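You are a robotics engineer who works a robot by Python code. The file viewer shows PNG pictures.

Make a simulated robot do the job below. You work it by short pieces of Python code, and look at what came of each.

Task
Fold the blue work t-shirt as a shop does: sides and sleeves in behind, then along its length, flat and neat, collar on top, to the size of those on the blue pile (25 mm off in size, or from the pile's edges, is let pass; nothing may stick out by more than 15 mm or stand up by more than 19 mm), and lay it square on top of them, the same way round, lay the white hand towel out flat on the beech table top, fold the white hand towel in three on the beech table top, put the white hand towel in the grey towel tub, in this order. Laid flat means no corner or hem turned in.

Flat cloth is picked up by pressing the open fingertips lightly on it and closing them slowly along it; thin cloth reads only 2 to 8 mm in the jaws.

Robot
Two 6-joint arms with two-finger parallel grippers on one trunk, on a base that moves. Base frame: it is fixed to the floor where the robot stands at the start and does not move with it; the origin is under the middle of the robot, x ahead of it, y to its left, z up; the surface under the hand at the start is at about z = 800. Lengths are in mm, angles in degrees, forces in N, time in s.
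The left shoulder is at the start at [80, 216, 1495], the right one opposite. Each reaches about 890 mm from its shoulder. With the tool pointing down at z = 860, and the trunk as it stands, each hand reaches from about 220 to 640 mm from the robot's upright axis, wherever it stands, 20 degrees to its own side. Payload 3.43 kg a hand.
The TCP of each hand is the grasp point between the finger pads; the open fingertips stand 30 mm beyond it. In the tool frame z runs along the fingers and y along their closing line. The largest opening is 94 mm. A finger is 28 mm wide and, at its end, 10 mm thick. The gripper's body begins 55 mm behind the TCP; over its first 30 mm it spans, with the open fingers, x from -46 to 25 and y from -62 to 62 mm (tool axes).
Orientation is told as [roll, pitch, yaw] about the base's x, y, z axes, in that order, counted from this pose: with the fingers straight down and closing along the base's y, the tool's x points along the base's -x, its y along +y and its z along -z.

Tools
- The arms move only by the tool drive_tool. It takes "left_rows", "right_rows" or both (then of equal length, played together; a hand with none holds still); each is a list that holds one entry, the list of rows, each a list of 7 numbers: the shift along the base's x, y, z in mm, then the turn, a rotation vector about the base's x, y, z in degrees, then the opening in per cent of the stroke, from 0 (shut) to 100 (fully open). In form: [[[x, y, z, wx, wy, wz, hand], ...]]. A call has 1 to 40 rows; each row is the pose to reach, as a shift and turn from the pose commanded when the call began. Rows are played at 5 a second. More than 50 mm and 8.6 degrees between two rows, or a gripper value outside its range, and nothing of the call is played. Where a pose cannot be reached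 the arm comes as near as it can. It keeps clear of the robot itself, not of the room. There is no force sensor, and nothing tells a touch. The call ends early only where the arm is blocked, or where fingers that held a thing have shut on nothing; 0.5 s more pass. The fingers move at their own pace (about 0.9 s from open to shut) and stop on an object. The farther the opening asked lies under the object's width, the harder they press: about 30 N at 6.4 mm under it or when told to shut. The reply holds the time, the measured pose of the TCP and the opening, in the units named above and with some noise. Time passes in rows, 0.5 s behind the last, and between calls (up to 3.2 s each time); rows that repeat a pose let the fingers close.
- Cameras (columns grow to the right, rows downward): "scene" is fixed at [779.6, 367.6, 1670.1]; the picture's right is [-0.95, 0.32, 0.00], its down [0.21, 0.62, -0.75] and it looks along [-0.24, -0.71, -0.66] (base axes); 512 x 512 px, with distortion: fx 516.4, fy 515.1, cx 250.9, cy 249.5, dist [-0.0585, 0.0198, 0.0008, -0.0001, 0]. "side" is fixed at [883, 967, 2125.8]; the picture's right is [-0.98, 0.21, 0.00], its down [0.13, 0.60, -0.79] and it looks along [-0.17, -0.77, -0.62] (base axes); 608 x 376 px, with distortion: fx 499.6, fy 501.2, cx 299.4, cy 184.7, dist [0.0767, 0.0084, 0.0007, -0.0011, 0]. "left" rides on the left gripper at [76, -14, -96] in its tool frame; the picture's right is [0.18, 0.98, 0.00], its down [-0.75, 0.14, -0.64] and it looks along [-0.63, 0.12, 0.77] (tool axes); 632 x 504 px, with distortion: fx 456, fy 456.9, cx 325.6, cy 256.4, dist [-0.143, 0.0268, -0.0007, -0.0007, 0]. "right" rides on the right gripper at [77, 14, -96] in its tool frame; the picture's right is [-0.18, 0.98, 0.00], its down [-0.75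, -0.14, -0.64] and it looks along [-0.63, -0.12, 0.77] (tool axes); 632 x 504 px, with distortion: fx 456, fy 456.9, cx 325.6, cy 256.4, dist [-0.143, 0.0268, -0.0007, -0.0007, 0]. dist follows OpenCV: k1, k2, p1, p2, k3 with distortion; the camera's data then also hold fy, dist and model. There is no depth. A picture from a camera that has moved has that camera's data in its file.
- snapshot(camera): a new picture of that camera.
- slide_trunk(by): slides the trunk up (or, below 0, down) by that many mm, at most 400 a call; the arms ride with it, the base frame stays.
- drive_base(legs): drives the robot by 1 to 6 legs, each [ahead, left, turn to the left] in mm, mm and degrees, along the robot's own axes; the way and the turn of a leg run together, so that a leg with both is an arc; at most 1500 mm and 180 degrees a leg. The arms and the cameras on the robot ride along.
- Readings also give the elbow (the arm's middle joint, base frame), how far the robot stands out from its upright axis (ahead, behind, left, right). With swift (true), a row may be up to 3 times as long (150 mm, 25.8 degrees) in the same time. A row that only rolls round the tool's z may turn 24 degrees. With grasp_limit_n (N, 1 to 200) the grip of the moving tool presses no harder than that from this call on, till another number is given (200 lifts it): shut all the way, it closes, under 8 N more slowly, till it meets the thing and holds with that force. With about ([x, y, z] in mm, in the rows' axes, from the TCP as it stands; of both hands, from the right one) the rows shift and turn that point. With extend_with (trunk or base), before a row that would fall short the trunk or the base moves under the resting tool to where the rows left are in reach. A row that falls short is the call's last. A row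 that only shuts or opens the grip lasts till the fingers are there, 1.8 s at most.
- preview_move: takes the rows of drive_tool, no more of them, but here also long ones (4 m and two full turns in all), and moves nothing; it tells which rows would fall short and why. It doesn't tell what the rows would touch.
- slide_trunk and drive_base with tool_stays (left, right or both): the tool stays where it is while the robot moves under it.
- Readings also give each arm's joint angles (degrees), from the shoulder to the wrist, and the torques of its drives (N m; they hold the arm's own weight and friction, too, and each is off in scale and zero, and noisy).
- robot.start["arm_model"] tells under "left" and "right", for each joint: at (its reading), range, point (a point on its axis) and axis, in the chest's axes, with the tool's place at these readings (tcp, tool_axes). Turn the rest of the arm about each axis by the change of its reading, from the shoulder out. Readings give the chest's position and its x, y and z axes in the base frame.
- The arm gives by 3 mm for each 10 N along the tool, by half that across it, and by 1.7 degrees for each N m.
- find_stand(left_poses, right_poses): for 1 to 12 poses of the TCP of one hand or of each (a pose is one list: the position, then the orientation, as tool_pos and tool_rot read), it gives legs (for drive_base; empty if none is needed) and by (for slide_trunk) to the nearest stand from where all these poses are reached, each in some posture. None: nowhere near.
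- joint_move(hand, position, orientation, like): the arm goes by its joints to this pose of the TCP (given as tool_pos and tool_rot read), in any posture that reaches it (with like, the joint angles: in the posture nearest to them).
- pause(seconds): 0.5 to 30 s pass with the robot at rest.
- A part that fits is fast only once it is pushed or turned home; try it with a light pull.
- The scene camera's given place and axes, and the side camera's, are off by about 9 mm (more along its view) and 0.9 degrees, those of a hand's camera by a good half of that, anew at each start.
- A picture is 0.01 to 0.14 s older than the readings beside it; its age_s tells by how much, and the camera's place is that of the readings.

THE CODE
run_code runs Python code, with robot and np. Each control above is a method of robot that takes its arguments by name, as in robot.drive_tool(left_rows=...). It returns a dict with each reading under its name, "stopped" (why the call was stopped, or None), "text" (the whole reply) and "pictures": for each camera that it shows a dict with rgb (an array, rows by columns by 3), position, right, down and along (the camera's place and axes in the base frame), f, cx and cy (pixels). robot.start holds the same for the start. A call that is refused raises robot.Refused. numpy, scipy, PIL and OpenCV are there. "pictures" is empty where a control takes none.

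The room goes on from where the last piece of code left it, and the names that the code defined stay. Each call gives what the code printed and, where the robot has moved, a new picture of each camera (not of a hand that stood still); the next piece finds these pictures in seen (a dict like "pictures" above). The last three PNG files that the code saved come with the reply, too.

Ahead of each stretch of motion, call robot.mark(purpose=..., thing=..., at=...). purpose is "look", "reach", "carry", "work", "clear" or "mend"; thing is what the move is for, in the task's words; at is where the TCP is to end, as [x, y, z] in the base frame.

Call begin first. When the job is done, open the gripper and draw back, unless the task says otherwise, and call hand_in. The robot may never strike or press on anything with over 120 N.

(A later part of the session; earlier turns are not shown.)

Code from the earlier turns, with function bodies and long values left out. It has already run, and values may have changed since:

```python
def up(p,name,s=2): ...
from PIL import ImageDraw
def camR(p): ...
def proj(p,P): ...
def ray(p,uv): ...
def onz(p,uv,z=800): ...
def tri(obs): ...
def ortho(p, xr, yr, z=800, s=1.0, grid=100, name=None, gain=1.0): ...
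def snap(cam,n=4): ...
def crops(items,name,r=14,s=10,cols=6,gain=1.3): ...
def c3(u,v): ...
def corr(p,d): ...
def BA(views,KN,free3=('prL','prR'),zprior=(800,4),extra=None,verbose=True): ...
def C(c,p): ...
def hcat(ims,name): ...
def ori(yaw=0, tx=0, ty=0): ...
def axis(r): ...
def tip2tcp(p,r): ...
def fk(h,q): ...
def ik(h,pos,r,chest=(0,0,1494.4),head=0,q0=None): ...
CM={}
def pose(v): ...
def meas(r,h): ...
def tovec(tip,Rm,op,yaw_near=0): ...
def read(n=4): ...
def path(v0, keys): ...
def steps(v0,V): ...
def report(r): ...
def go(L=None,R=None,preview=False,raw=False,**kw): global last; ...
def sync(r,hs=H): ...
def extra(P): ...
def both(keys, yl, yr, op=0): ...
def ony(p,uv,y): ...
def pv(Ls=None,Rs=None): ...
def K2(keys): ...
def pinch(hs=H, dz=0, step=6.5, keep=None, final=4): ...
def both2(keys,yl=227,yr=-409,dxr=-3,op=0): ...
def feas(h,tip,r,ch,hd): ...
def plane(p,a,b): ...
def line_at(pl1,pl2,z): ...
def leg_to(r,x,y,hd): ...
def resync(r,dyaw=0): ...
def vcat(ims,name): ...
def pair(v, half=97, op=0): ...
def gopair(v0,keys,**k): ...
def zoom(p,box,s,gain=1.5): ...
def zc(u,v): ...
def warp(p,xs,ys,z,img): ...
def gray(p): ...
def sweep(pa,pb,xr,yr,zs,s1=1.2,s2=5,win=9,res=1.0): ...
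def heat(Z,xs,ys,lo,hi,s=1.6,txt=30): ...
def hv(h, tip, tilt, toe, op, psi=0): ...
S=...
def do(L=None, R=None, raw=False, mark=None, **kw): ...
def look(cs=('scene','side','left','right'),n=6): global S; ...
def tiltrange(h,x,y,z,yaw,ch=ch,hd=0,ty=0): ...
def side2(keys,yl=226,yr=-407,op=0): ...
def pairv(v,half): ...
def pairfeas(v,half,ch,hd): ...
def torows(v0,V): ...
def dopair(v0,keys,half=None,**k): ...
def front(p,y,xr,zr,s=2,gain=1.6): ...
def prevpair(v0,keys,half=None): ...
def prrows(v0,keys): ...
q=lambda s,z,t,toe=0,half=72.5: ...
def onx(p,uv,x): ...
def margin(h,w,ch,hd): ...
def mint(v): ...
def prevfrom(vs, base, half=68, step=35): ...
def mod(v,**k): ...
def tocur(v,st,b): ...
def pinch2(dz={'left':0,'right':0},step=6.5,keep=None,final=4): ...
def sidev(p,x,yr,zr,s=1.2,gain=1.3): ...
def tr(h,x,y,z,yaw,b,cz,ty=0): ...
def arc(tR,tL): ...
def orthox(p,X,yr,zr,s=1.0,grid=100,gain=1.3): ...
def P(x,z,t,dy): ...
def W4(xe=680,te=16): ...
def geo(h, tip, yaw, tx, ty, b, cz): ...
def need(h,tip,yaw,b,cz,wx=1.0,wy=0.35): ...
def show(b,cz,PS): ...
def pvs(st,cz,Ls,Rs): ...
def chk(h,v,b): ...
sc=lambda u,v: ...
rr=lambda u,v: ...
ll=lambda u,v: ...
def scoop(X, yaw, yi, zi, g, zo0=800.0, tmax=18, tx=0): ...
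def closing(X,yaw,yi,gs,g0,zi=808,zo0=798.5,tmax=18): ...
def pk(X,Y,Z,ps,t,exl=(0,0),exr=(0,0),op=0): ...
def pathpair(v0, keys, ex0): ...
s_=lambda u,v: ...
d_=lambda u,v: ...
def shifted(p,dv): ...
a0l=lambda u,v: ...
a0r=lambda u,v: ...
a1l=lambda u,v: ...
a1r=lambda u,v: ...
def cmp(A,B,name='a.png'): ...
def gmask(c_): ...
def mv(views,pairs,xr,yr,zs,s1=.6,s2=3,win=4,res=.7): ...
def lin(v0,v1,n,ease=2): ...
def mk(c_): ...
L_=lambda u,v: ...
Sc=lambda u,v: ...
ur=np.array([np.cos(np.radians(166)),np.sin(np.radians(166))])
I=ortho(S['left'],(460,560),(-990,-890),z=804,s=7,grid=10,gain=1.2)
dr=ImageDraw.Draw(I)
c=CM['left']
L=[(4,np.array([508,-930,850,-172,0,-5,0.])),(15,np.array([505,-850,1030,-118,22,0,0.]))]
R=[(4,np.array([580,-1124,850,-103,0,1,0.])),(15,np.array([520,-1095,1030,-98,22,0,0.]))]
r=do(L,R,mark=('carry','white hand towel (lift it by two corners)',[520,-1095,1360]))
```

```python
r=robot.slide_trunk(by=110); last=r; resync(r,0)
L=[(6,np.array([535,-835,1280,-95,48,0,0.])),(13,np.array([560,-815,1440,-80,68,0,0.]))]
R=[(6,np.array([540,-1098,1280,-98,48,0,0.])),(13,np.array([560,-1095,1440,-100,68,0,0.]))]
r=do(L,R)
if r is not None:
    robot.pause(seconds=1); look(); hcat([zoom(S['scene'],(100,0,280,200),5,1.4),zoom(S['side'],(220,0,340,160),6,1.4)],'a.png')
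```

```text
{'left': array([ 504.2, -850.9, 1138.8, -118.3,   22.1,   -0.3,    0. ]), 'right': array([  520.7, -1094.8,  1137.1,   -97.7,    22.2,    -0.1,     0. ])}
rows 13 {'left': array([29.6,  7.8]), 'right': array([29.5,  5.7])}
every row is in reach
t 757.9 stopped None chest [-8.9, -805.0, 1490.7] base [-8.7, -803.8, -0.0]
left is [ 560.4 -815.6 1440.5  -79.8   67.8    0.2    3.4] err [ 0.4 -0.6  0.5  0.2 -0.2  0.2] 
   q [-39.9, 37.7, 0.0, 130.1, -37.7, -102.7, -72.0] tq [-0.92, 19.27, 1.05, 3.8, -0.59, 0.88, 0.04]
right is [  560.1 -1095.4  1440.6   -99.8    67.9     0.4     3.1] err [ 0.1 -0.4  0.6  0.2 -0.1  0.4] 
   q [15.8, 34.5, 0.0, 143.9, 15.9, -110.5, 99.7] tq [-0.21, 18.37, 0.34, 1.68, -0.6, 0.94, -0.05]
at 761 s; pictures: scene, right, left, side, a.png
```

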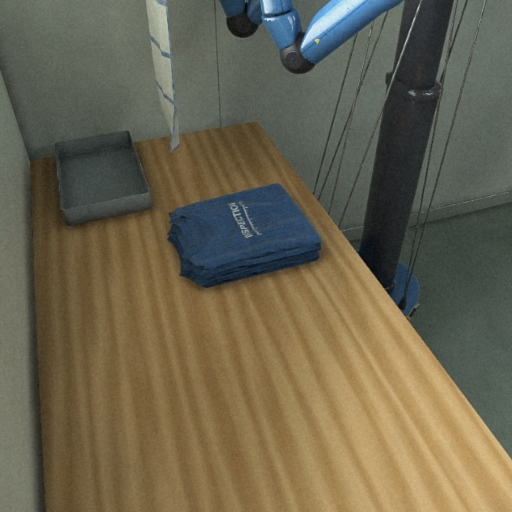

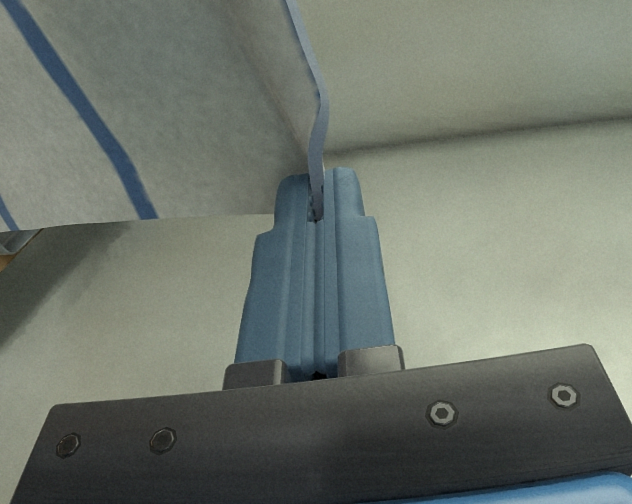

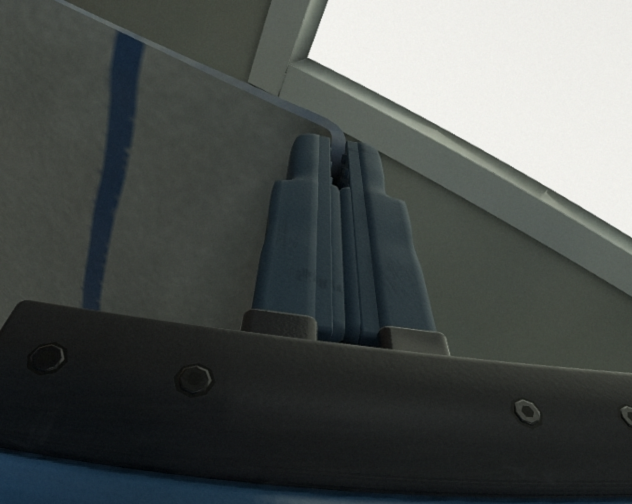

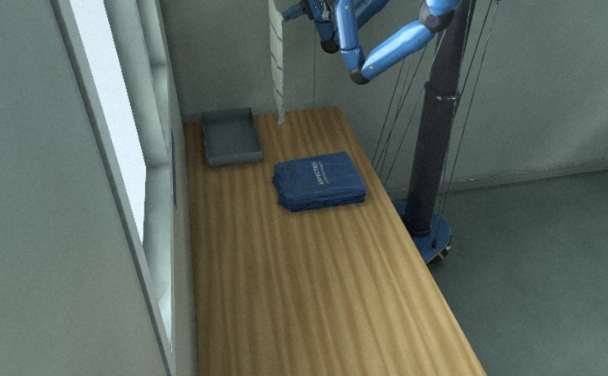

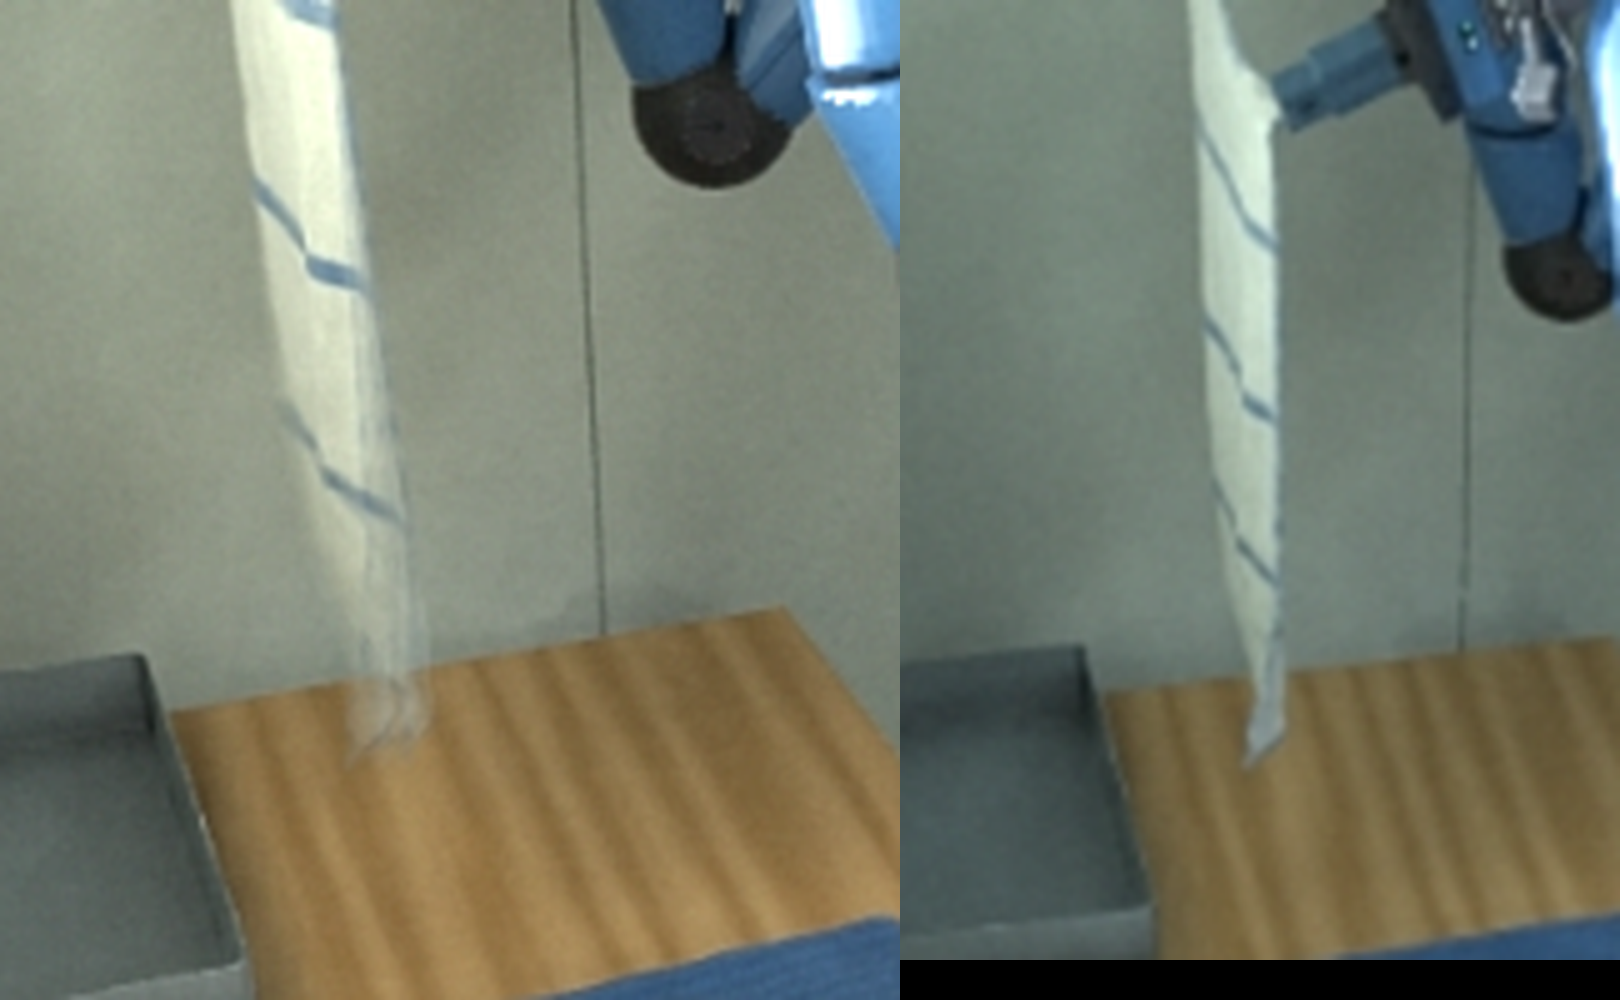

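```python
look(('scene','side','left','right'))
for Y in (-800,-815,-840):
    print(Y,ony(S['side'],[(220+(1245-900)/6,770/6),(220+(1278-900)/6,583/6),(220+(1278-900)/6,420/6),(220+(1278-900)/6,250/6)],Y).round())
```

```text
-800 [[ 597. -800.  979.]
 [ 569. -800. 1123.]
 [ 567. -800. 1241.]
 [ 564. -800. 1354.]]
-815 [[ 594. -815.  969.]
 [ 567. -815. 1114.]
 [ 564. -815. 1233.]
 [ 561. -815. 1348.]]
-840 [[ 590. -840.  953.]
 [ 562. -840. 1100.]
 [ 559. -840. 1221.]
 [ 557. -840. 1337.]]
at 761 s; pictures: none, as the robot has not moved
```

```python
robot.mark(purpose='carry',thing='white hand towel (lay it out flat on the beech table top)',at=[245,-290,836])
h0=last['robot x, y, heading'][2]
lg=leg_to(last,-70,-150,0); print(lg)
r=robot.drive_base(legs=[lg]); print(r['stopped']); last=r; resync(r,r['robot x, y, heading'][2]-h0); print(r['robot x, y, heading'])
L=[(14,np.array([700,-8,1320,-100,66,0,0.]))]; R=[(14,np.array([700,-292,1320,-85,66,0,0.]))]
r=do(L,R)
if r is not None:
    robot.pause(seconds=3); look(); hcat([zoom(S['scene'],(60,100,330,512),2,1.3),zoom(S['side'],(200,40,400,320),3,1.3)],'a.png')
```

```text
[-61.3, 653.8, 0.0]
None
{'left': array([ 500.1, -168.6, 1440.6,  -80.4,   67.8,   -0.3,    0. ]), 'right': array([ 497.4, -448.2, 1440.2, -100.4,   67.9,   -0.1,    0. ])}
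[-66.1, -151.1, -0.5]
rows 14 {'left': array([30.1,  2.1]), 'right': array([30.1,  1.6])}
every row is in reach
t 768.5 stopped None chest [-68.9, -152.0, 1490.7] base [-66.1, -150.9, -0.5]
left is [ 700.    -7.2 1320.  -100.    66.1   -0.3    3.4] err [ 0.   0.8 -0.   0.   0.1 -0.3] 
   q [-8.0, 33.8, 0.0, 102.8, -7.9, -70.9, -93.9] tq [-0.54, 21.66, 1.06, 6.83, -0.6, 0.88, 0.12]
right is [ 700.3 -290.  1319.8  -84.7   66.     0.3    3.1] err [ 0.3  2.  -0.2  0.3 -0.   0.3] 
   q [-9.6, 34.4, 0.0, 101.7, -8.8, -70.5, 91.6] tq [1.35, 25.18, 0.41, 5.17, -0.63, 0.94, -0.04]
at 772 s; pictures: scene, right, left, side, a.png
```

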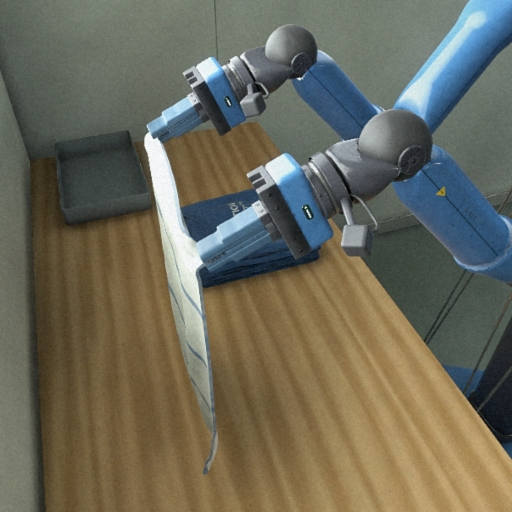

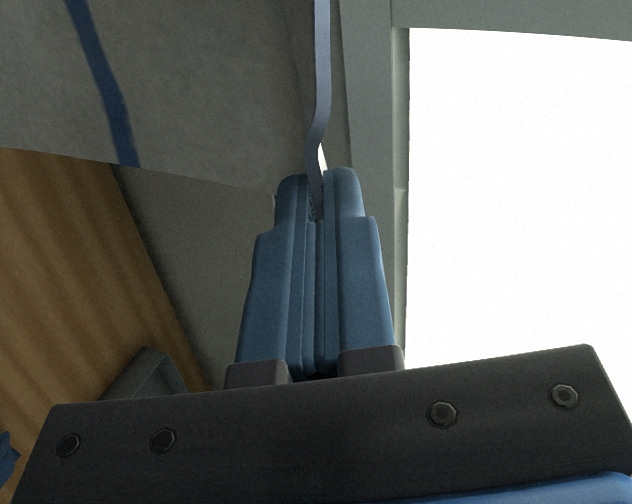

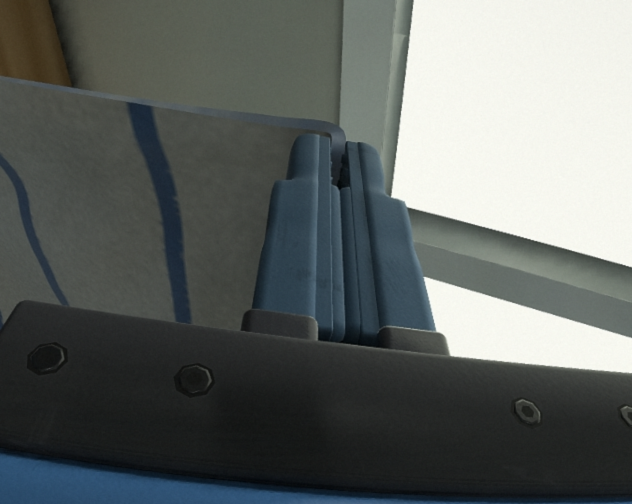

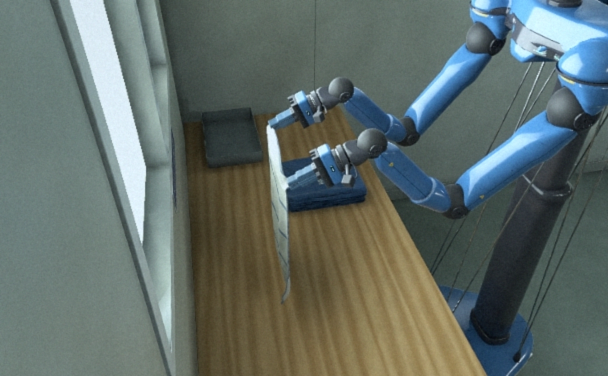

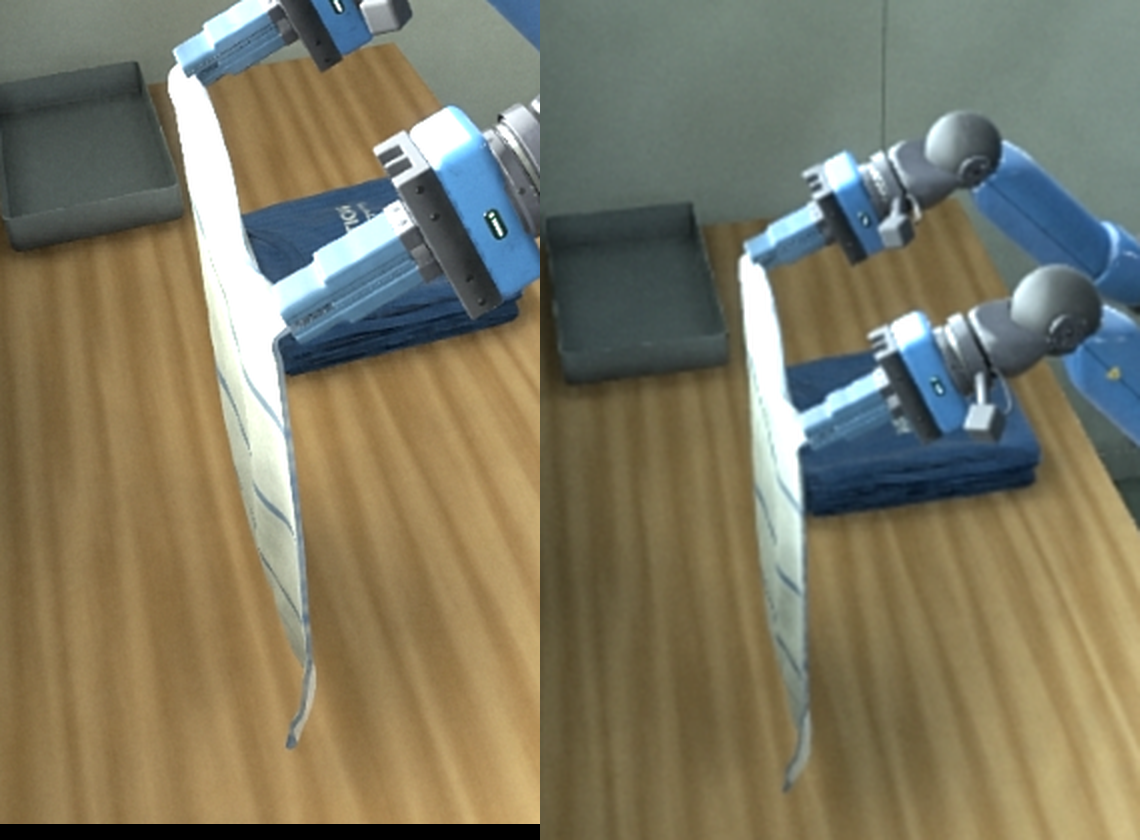

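```python
import inspect
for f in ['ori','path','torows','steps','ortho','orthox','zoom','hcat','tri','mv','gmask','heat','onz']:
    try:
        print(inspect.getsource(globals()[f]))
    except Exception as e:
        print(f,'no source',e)
look()
from PIL import Image
print(type(S['scene']), S['scene'].keys() if hasattr(S['scene'],'keys') else dir(S['scene']))
```

```text
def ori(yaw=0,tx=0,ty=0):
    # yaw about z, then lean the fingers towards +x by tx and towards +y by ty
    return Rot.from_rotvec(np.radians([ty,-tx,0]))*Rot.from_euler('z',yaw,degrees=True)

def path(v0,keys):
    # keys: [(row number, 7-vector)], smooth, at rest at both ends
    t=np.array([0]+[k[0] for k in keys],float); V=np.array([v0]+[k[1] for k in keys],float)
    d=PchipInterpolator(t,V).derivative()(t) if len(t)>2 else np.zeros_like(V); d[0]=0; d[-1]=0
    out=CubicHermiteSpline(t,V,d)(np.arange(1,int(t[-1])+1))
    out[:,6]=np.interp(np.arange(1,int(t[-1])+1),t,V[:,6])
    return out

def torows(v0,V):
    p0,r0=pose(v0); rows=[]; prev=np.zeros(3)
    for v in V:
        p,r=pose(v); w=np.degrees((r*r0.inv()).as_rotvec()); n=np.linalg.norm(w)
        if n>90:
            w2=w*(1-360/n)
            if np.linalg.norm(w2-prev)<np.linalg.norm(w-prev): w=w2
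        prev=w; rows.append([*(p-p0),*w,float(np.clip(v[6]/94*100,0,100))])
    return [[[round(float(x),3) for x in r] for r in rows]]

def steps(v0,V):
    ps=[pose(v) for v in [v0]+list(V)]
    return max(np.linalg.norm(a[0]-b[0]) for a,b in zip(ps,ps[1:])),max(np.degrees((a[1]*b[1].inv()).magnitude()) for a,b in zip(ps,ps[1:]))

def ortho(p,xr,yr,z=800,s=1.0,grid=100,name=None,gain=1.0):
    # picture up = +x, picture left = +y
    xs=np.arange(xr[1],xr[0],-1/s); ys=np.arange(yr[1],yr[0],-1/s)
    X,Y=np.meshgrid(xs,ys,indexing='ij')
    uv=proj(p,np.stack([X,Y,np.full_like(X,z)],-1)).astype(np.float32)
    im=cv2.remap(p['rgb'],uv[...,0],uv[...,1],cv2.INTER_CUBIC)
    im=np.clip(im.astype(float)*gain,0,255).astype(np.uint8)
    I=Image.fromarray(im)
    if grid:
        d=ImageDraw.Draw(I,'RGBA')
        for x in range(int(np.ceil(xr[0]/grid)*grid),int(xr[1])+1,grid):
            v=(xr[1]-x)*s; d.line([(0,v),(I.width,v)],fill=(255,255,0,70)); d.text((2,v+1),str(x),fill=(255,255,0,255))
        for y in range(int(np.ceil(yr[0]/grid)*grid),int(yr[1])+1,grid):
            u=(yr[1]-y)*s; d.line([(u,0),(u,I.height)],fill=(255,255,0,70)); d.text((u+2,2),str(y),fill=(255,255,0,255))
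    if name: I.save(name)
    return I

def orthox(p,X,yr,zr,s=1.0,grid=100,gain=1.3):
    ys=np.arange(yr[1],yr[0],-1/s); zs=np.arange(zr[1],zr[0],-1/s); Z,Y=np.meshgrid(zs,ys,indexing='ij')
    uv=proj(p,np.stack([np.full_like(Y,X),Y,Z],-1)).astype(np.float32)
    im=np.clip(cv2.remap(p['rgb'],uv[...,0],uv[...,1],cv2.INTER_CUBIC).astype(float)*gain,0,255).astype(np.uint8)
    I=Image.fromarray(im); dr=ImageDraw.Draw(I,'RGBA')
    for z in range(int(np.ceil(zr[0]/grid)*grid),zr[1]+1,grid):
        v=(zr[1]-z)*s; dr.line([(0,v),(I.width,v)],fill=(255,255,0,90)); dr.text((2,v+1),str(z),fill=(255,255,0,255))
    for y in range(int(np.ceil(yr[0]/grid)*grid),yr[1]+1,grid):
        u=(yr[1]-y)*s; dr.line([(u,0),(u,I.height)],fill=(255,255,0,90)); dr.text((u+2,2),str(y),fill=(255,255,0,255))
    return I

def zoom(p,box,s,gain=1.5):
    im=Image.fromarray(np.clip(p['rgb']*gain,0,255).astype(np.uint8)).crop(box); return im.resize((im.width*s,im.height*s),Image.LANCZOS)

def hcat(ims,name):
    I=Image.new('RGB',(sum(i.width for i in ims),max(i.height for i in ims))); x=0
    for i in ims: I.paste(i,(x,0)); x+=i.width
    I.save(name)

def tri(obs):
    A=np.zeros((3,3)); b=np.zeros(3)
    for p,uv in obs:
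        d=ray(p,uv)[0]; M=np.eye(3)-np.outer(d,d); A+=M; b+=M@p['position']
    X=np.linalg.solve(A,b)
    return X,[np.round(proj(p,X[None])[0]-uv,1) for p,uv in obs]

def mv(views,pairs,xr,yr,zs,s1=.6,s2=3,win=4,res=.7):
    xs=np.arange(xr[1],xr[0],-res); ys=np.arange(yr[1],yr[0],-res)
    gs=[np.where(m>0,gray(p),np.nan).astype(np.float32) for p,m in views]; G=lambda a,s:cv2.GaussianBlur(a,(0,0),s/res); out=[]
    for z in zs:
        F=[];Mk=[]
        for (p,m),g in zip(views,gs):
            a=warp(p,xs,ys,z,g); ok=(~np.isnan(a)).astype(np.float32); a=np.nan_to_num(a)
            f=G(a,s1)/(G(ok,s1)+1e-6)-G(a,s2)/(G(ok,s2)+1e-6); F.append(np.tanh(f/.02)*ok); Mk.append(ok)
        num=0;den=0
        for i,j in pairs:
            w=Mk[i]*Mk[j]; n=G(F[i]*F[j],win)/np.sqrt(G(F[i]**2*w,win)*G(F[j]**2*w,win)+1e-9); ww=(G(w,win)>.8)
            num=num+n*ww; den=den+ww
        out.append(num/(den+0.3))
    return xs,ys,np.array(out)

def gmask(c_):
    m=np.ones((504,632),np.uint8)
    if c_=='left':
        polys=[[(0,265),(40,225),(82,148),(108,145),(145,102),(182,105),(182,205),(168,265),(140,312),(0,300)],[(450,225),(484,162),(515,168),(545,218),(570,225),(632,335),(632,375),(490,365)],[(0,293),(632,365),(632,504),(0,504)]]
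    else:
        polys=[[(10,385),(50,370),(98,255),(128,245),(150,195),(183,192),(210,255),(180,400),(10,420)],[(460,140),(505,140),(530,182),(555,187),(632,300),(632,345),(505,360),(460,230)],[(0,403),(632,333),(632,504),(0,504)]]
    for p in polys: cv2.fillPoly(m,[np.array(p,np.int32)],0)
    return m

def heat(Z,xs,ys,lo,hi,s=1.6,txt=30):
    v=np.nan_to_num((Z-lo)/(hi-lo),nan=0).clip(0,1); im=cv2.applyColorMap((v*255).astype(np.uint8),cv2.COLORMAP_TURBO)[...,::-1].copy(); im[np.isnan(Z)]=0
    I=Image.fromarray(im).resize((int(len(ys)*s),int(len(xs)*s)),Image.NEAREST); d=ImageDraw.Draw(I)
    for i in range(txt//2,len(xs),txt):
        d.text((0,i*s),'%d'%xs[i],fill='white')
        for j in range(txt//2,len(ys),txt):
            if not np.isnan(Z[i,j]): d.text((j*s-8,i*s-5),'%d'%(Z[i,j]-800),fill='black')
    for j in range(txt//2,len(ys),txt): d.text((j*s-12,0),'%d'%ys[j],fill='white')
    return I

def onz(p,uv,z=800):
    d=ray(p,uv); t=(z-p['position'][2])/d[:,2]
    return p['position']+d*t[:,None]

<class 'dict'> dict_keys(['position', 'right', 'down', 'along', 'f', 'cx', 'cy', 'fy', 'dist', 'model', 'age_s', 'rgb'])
at 772 s; pictures: none, as the robot has not moved
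```

```python
hcat([zoom(S['scene'],(0,0,512,512),2,1.0),zoom(S['side'],(150,0,608,376),2,1.0)],'a.png')
hcat([zoom(S['left'],(0,0,632,504),1,1.0),zoom(S['right'],(0,0,632,504),1,1.0)],'b.png')
hcat([ortho(S['side'],(150,1050),(-800,400),s=0.8),orthox(S['side'],700,(-400,100),(780,1400),s=1.0)],'c.png')
```

```text
at 772 s; pictures: a.png, b.png, c.png
```

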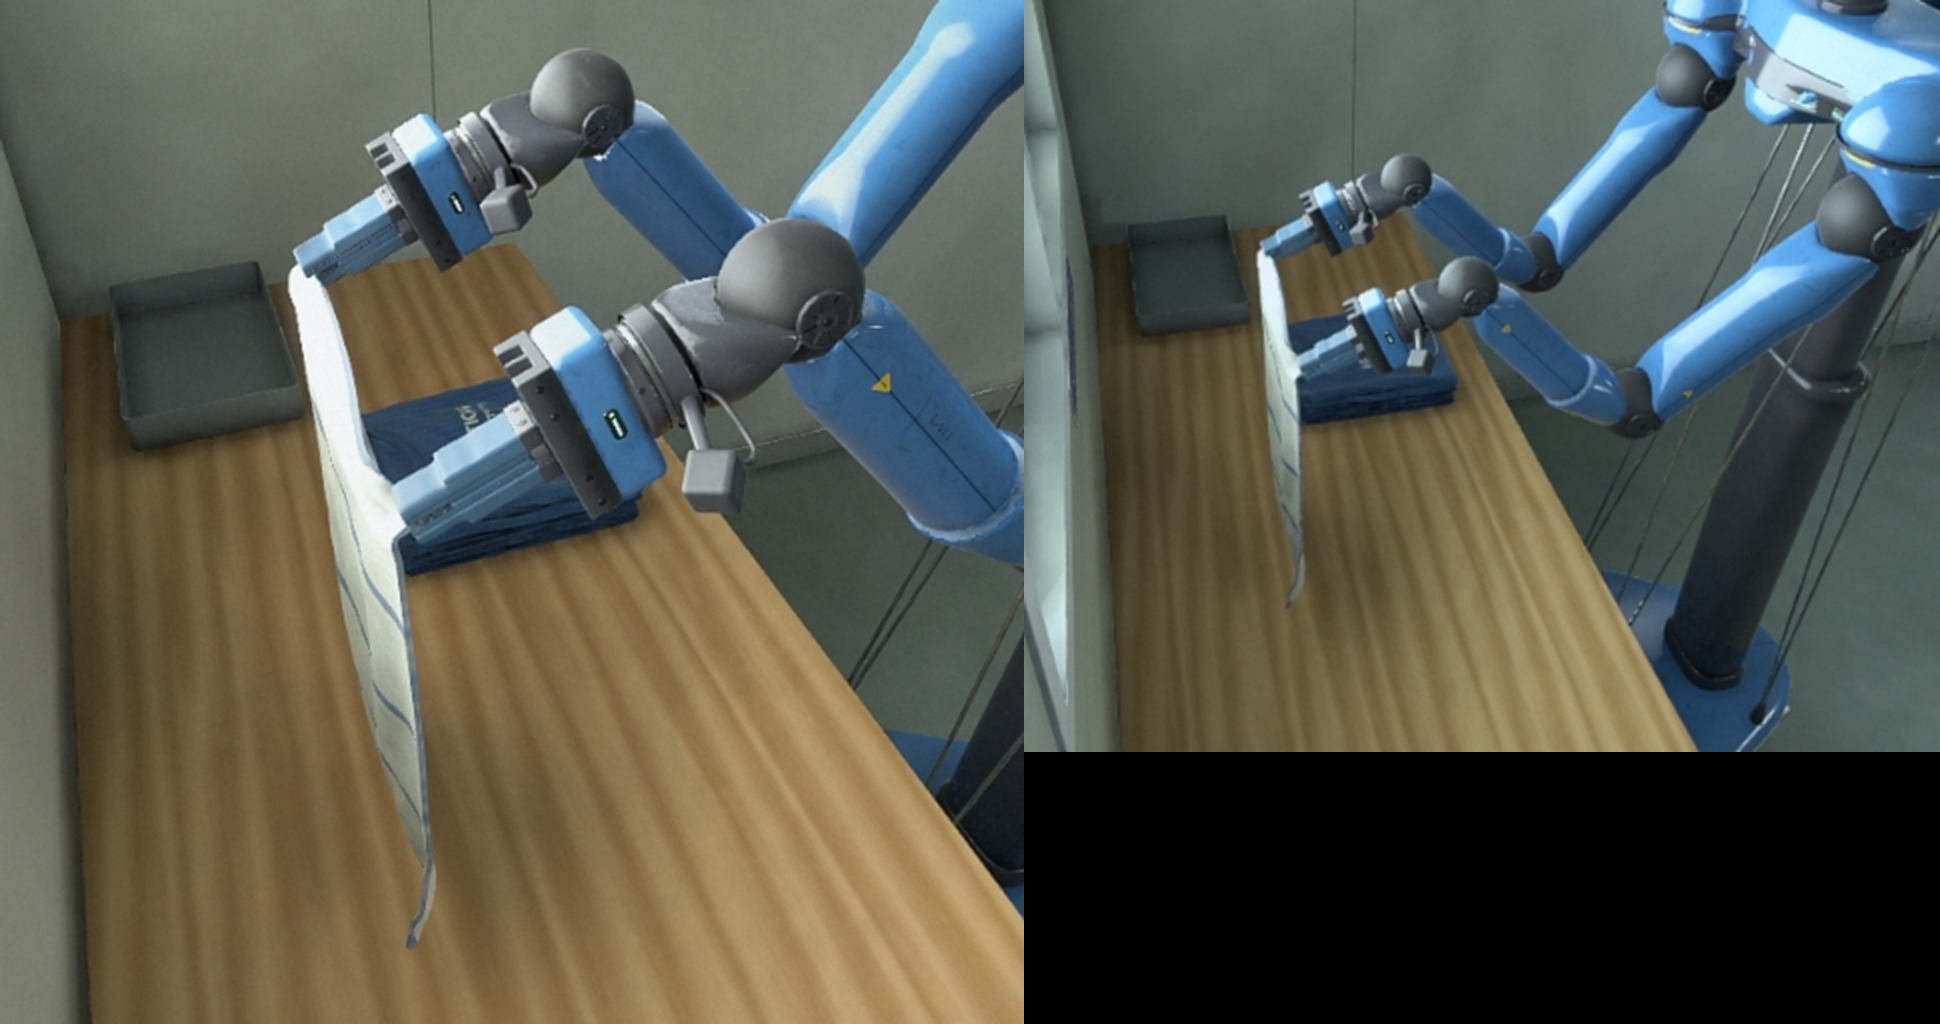

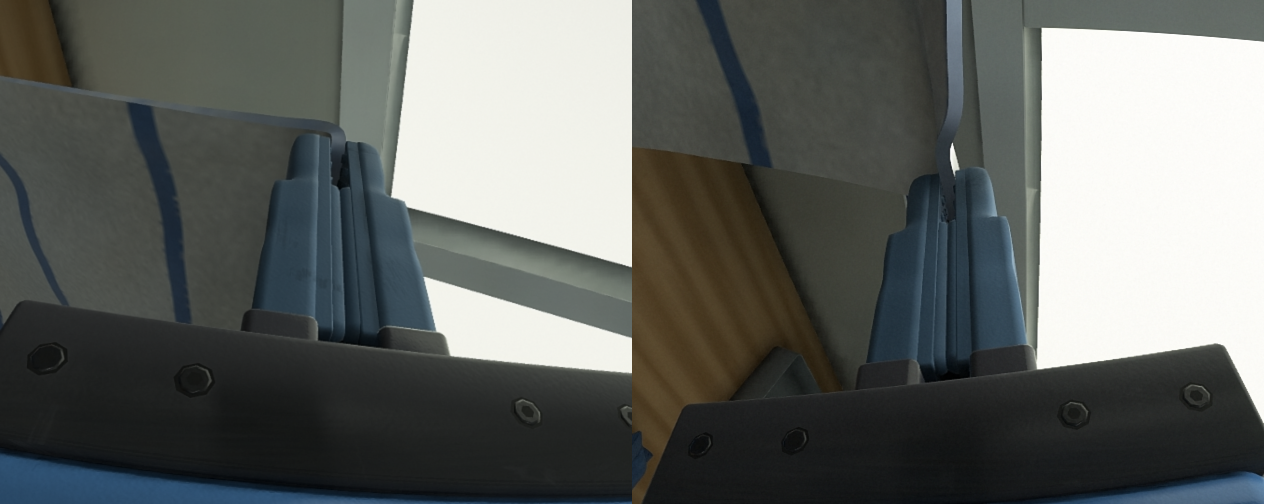

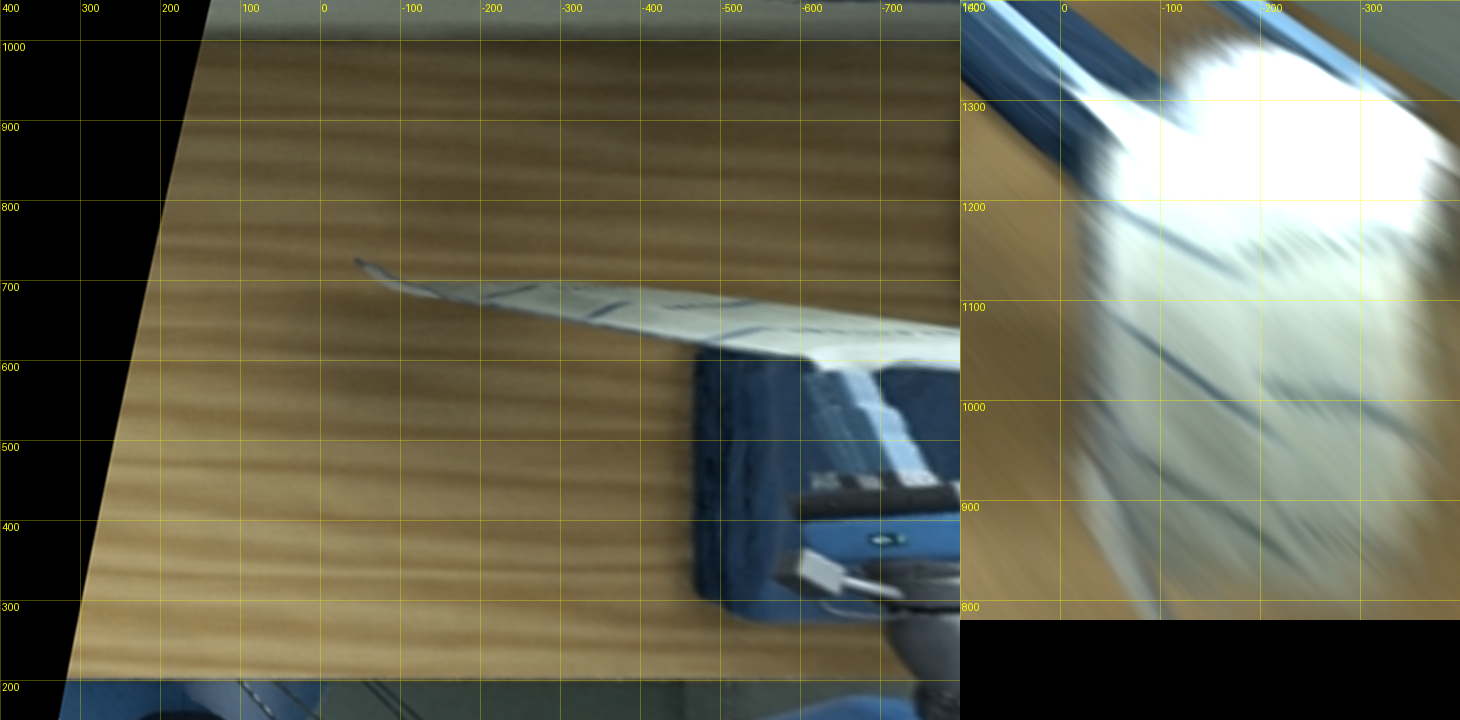

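```python
print(tri([(S['scene'],np.array([205.5,473.])),(S['side'],np.array([283.5,303.5]))]))
for Y in (0,10,-10): print(ony(S['scene'],np.array([[205.5,473.]]),Y),ony(S['side'],np.array([[283.5,303.5]]),Y))
def lay(X,Z,t,yl,yr,span,op=0,yc=-150):
    return np.array([X,yc+span/2,Z,yl,t,0,op],float),np.array([X,yc-span/2,Z,yr,t,0,op],float)
KK=[(3,lay(696,1288,64,-100,-85,283)),(6,lay(662,1256,60,-102,-84,283)),(10,lay(606,1195,52,-106,-82,282)),
    (17,lay(463,1045,30,-125,-72,282)),(24,lay(318,900,12,-150,-57,280)),(28,lay(262,838,5,-162,-48,279)),(32,lay(246,807,2,-167,-45,278))]
print(pv([k[1][0] for k in KK],[k[1][1] for k in KK]))
```

```text
(array([728.1,   3.5, 859.8]), [array([ 1.6, -0.2]), array([-0.9, -0. ])])
[[730.3   0.  853.6]] [[724.7   0.  854.5]]
[[731.7  10.  874.8]] [[726.3  10.  867.6]]
[[728.9 -10.  832.3]] [[723.2 -10.  841.5]]
every row is in reach
at 772 s; pictures: scene, side
```

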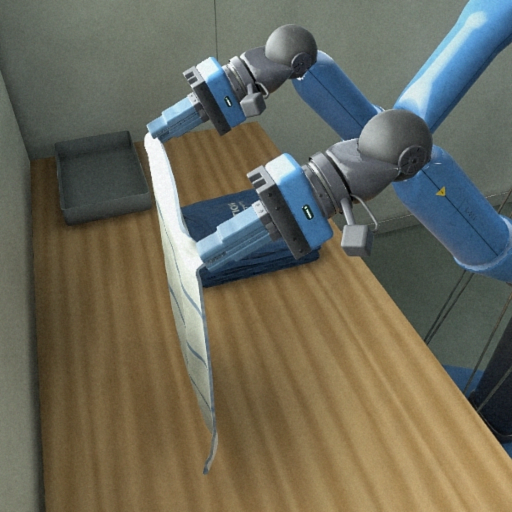

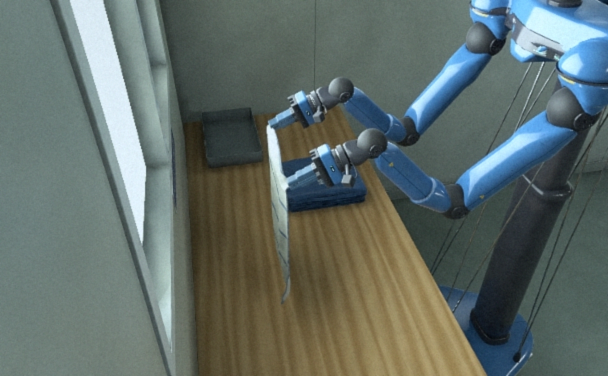

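```python
KK=[(3,lay(702,1280,65,-100,-85,283)),(5,lay(684,1260,63,-101,-85,283)),(7,lay(655,1240,59,-102,-84,283)),(11,lay(596,1185,51,-106,-82,282))]
r=do([(k[0],k[1][0]) for k in KK],[(k[0],k[1][1]) for k in KK],mark=('carry','white hand towel (lay it out flat on the beech table top)',(246,-150,836)))
look(('scene','side'))
hcat([zoom(S['scene'],(100,200,400,512),3,1.0),zoom(S['side'],(230,130,400,340),4,1.0)],'a.png')
```

```text
rows 11 {'left': array([25.2,  2.9]), 'right': array([25.2,  2.7])}
every row is in reach
t 774.3 stopped None chest [-68.7, -152.1, 1490.7] base [-66.1, -151.0, -0.5]
left is [ 595.6   -7.3 1185.  -105.6   51.1    0.1    3.4] err [-0.4  1.7 -0.   0.4  0.1  0.1] 
   q [-9.6, 16.9, 0.0, 113.6, -8.0, -80.0, -97.9] tq [-0.91, 17.59, 1.17, 6.59, -0.37, 0.71, 0.09]
right is [ 595.8 -289.  1184.8  -81.9   51.    -0.     3.1] err [-0.2  2.  -0.2  0.1 -0.  -0. ] 
   q [-11.5, 17.6, 0.0, 112.6, -8.7, -79.8, 90.5] tq [0.5, 19.33, 0.45, 5.54, -0.51, 0.68, -0.1]
at 776 s; pictures: scene, right, left, side, a.png
```

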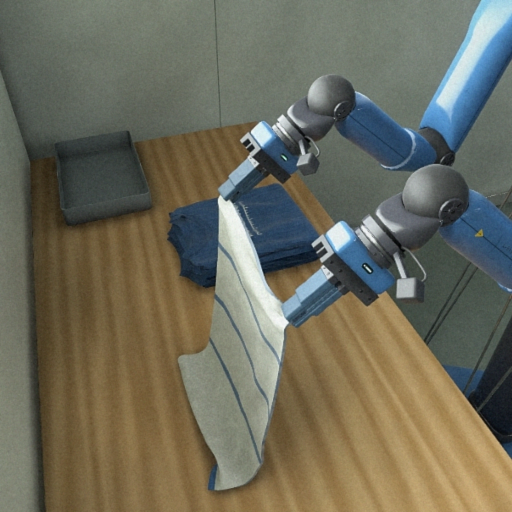

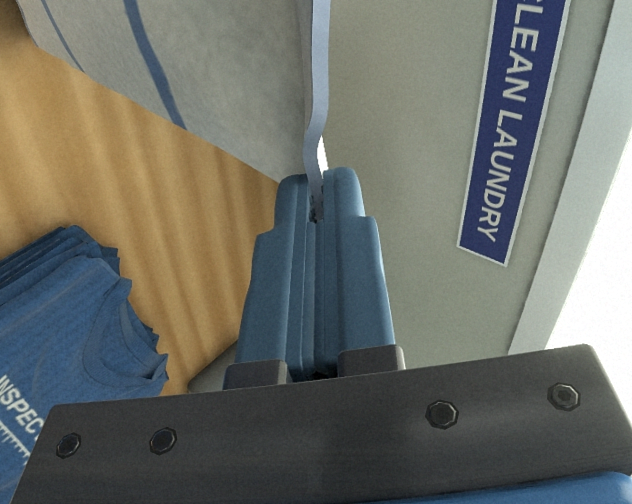

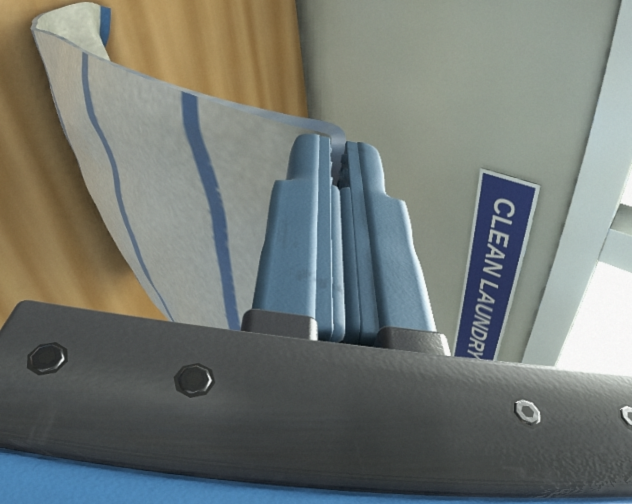

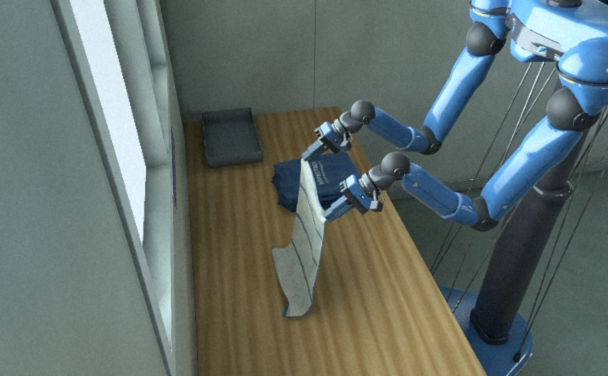

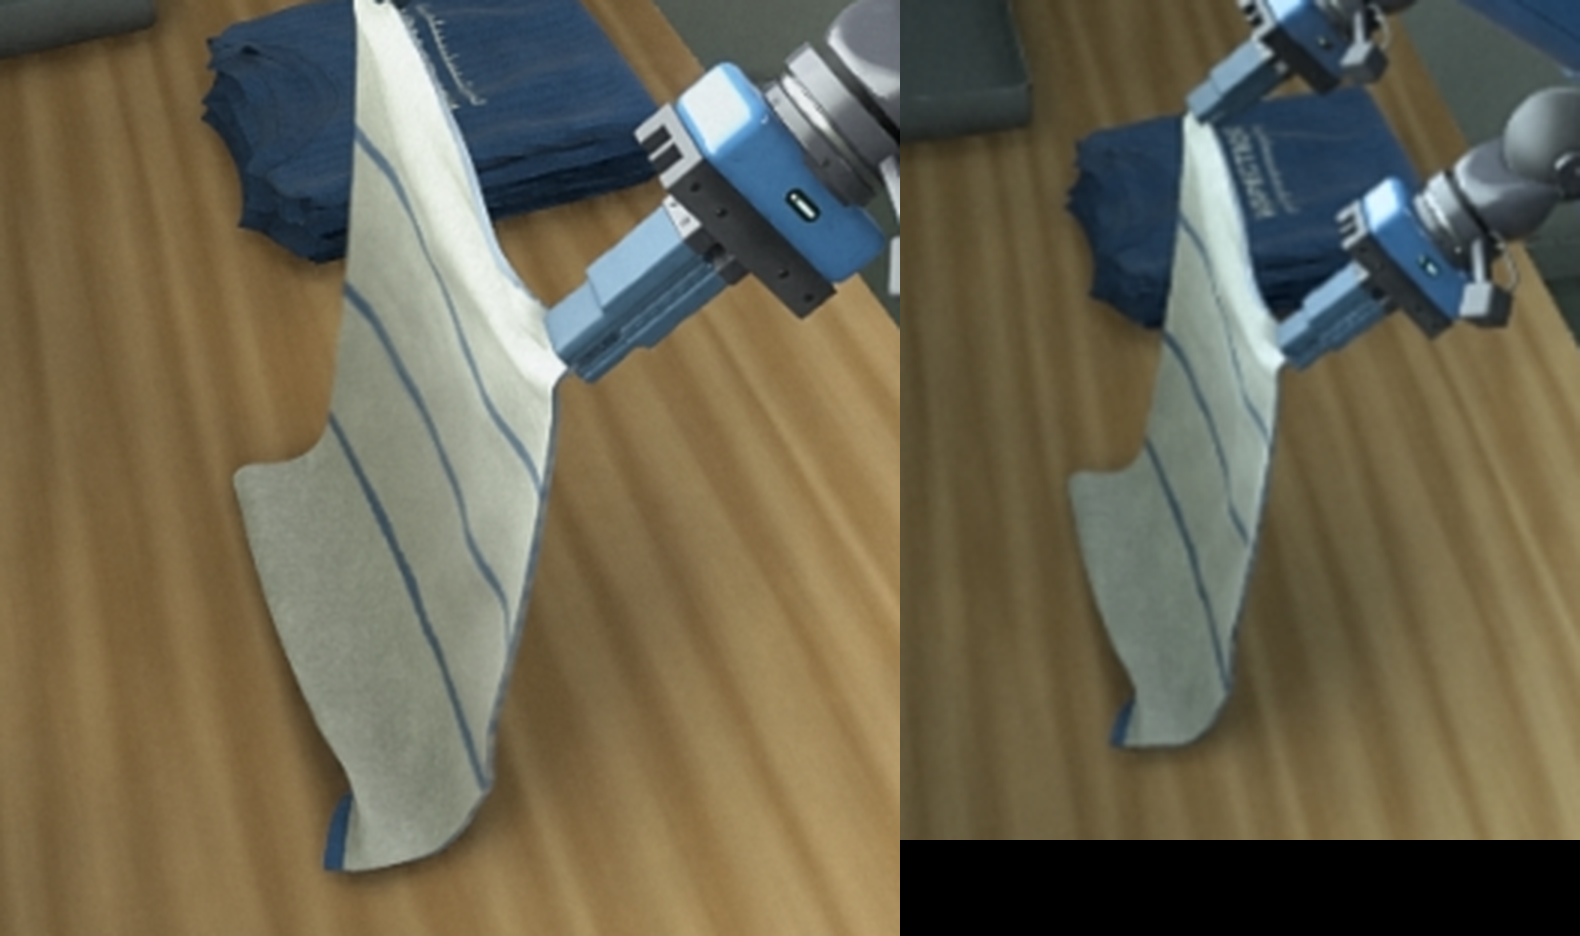

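```python
look(n=10)
hcat([zoom(S['left'],(10,0,170,130),6,1.2),zoom(S['scene'],(180,420,280,512),8,1.2)],'a.png')
hcat([ortho(S['scene'],(560,800),(-360,60),z=803,s=2,grid=50),ortho(S['side'],(560,800),(-360,60),z=803,s=2,grid=50)],'b.png')
```

```text
at 776 s; pictures: a.png, b.png
```

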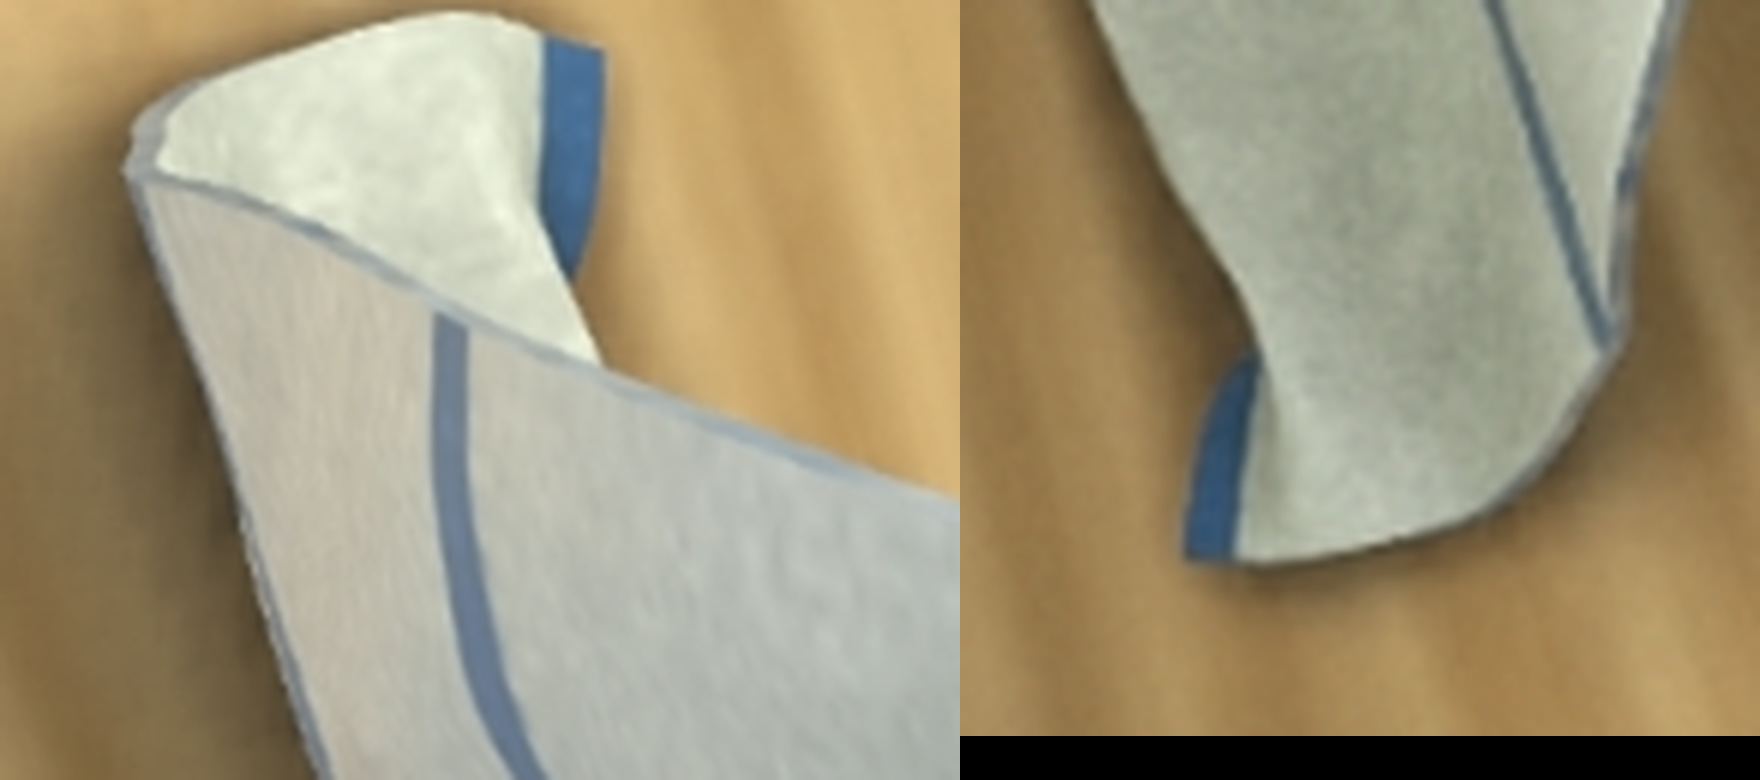

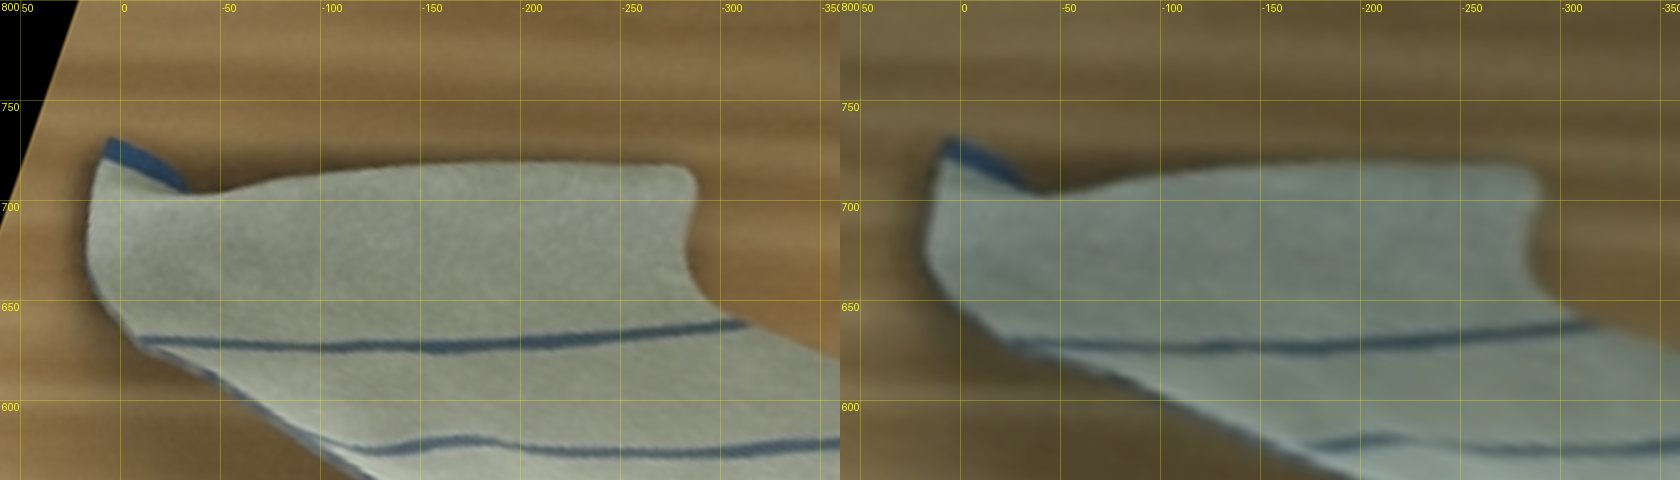

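```python
KK=[(5,lay(640,1262,56,-103,-84,283)),(9,lay(715,1300,58,-100,-85,283)),(16,lay(805,1300,58,-100,-85,283))]
r=do([(k[0],k[1][0]) for k in KK],[(k[0],k[1][1]) for k in KK],mark=('mend','white hand towel (free the far hem that rolled under)',(780,-150,1316)))
look()
hcat([zoom(S['scene'],(50,150,350,512),3,1.0),zoom(S['side'],(180,110,350,340),4,1.0)],'a.png')
```

```text
rows 16 {'left': array([23.3,  1.5]), 'right': array([23.3,  1.4])}
every row is in reach
t 779.3 stopped None chest [-68.8, -152.0, 1490.7] base [-66.1, -151.0, -0.5]
left is [ 804.6   -7.2 1300.2 -100.1   58.2   -0.1    3.4] err [-0.4  1.3  0.2 -0.1  0.2 -0.1] 
   q [-6.3, 51.1, 0.0, 70.0, -6.3, -63.2, -93.7] tq [-0.8, 26.19, 1.16, 7.7, -0.34, 0.92, 0.09]
right is [ 805.  -289.6 1300.2  -85.1   58.    -0.     3.1] err [ 0.   1.9  0.2 -0.1 -0.  -0. ] 
   q [-7.9, 52.0, 0.0, 68.3, -7.2, -62.7, 92.4] tq [0.71, 29.97, 0.36, 6.58, -0.47, 0.89, -0.09]
at 782 s; pictures: scene, right, left, side, a.png
```

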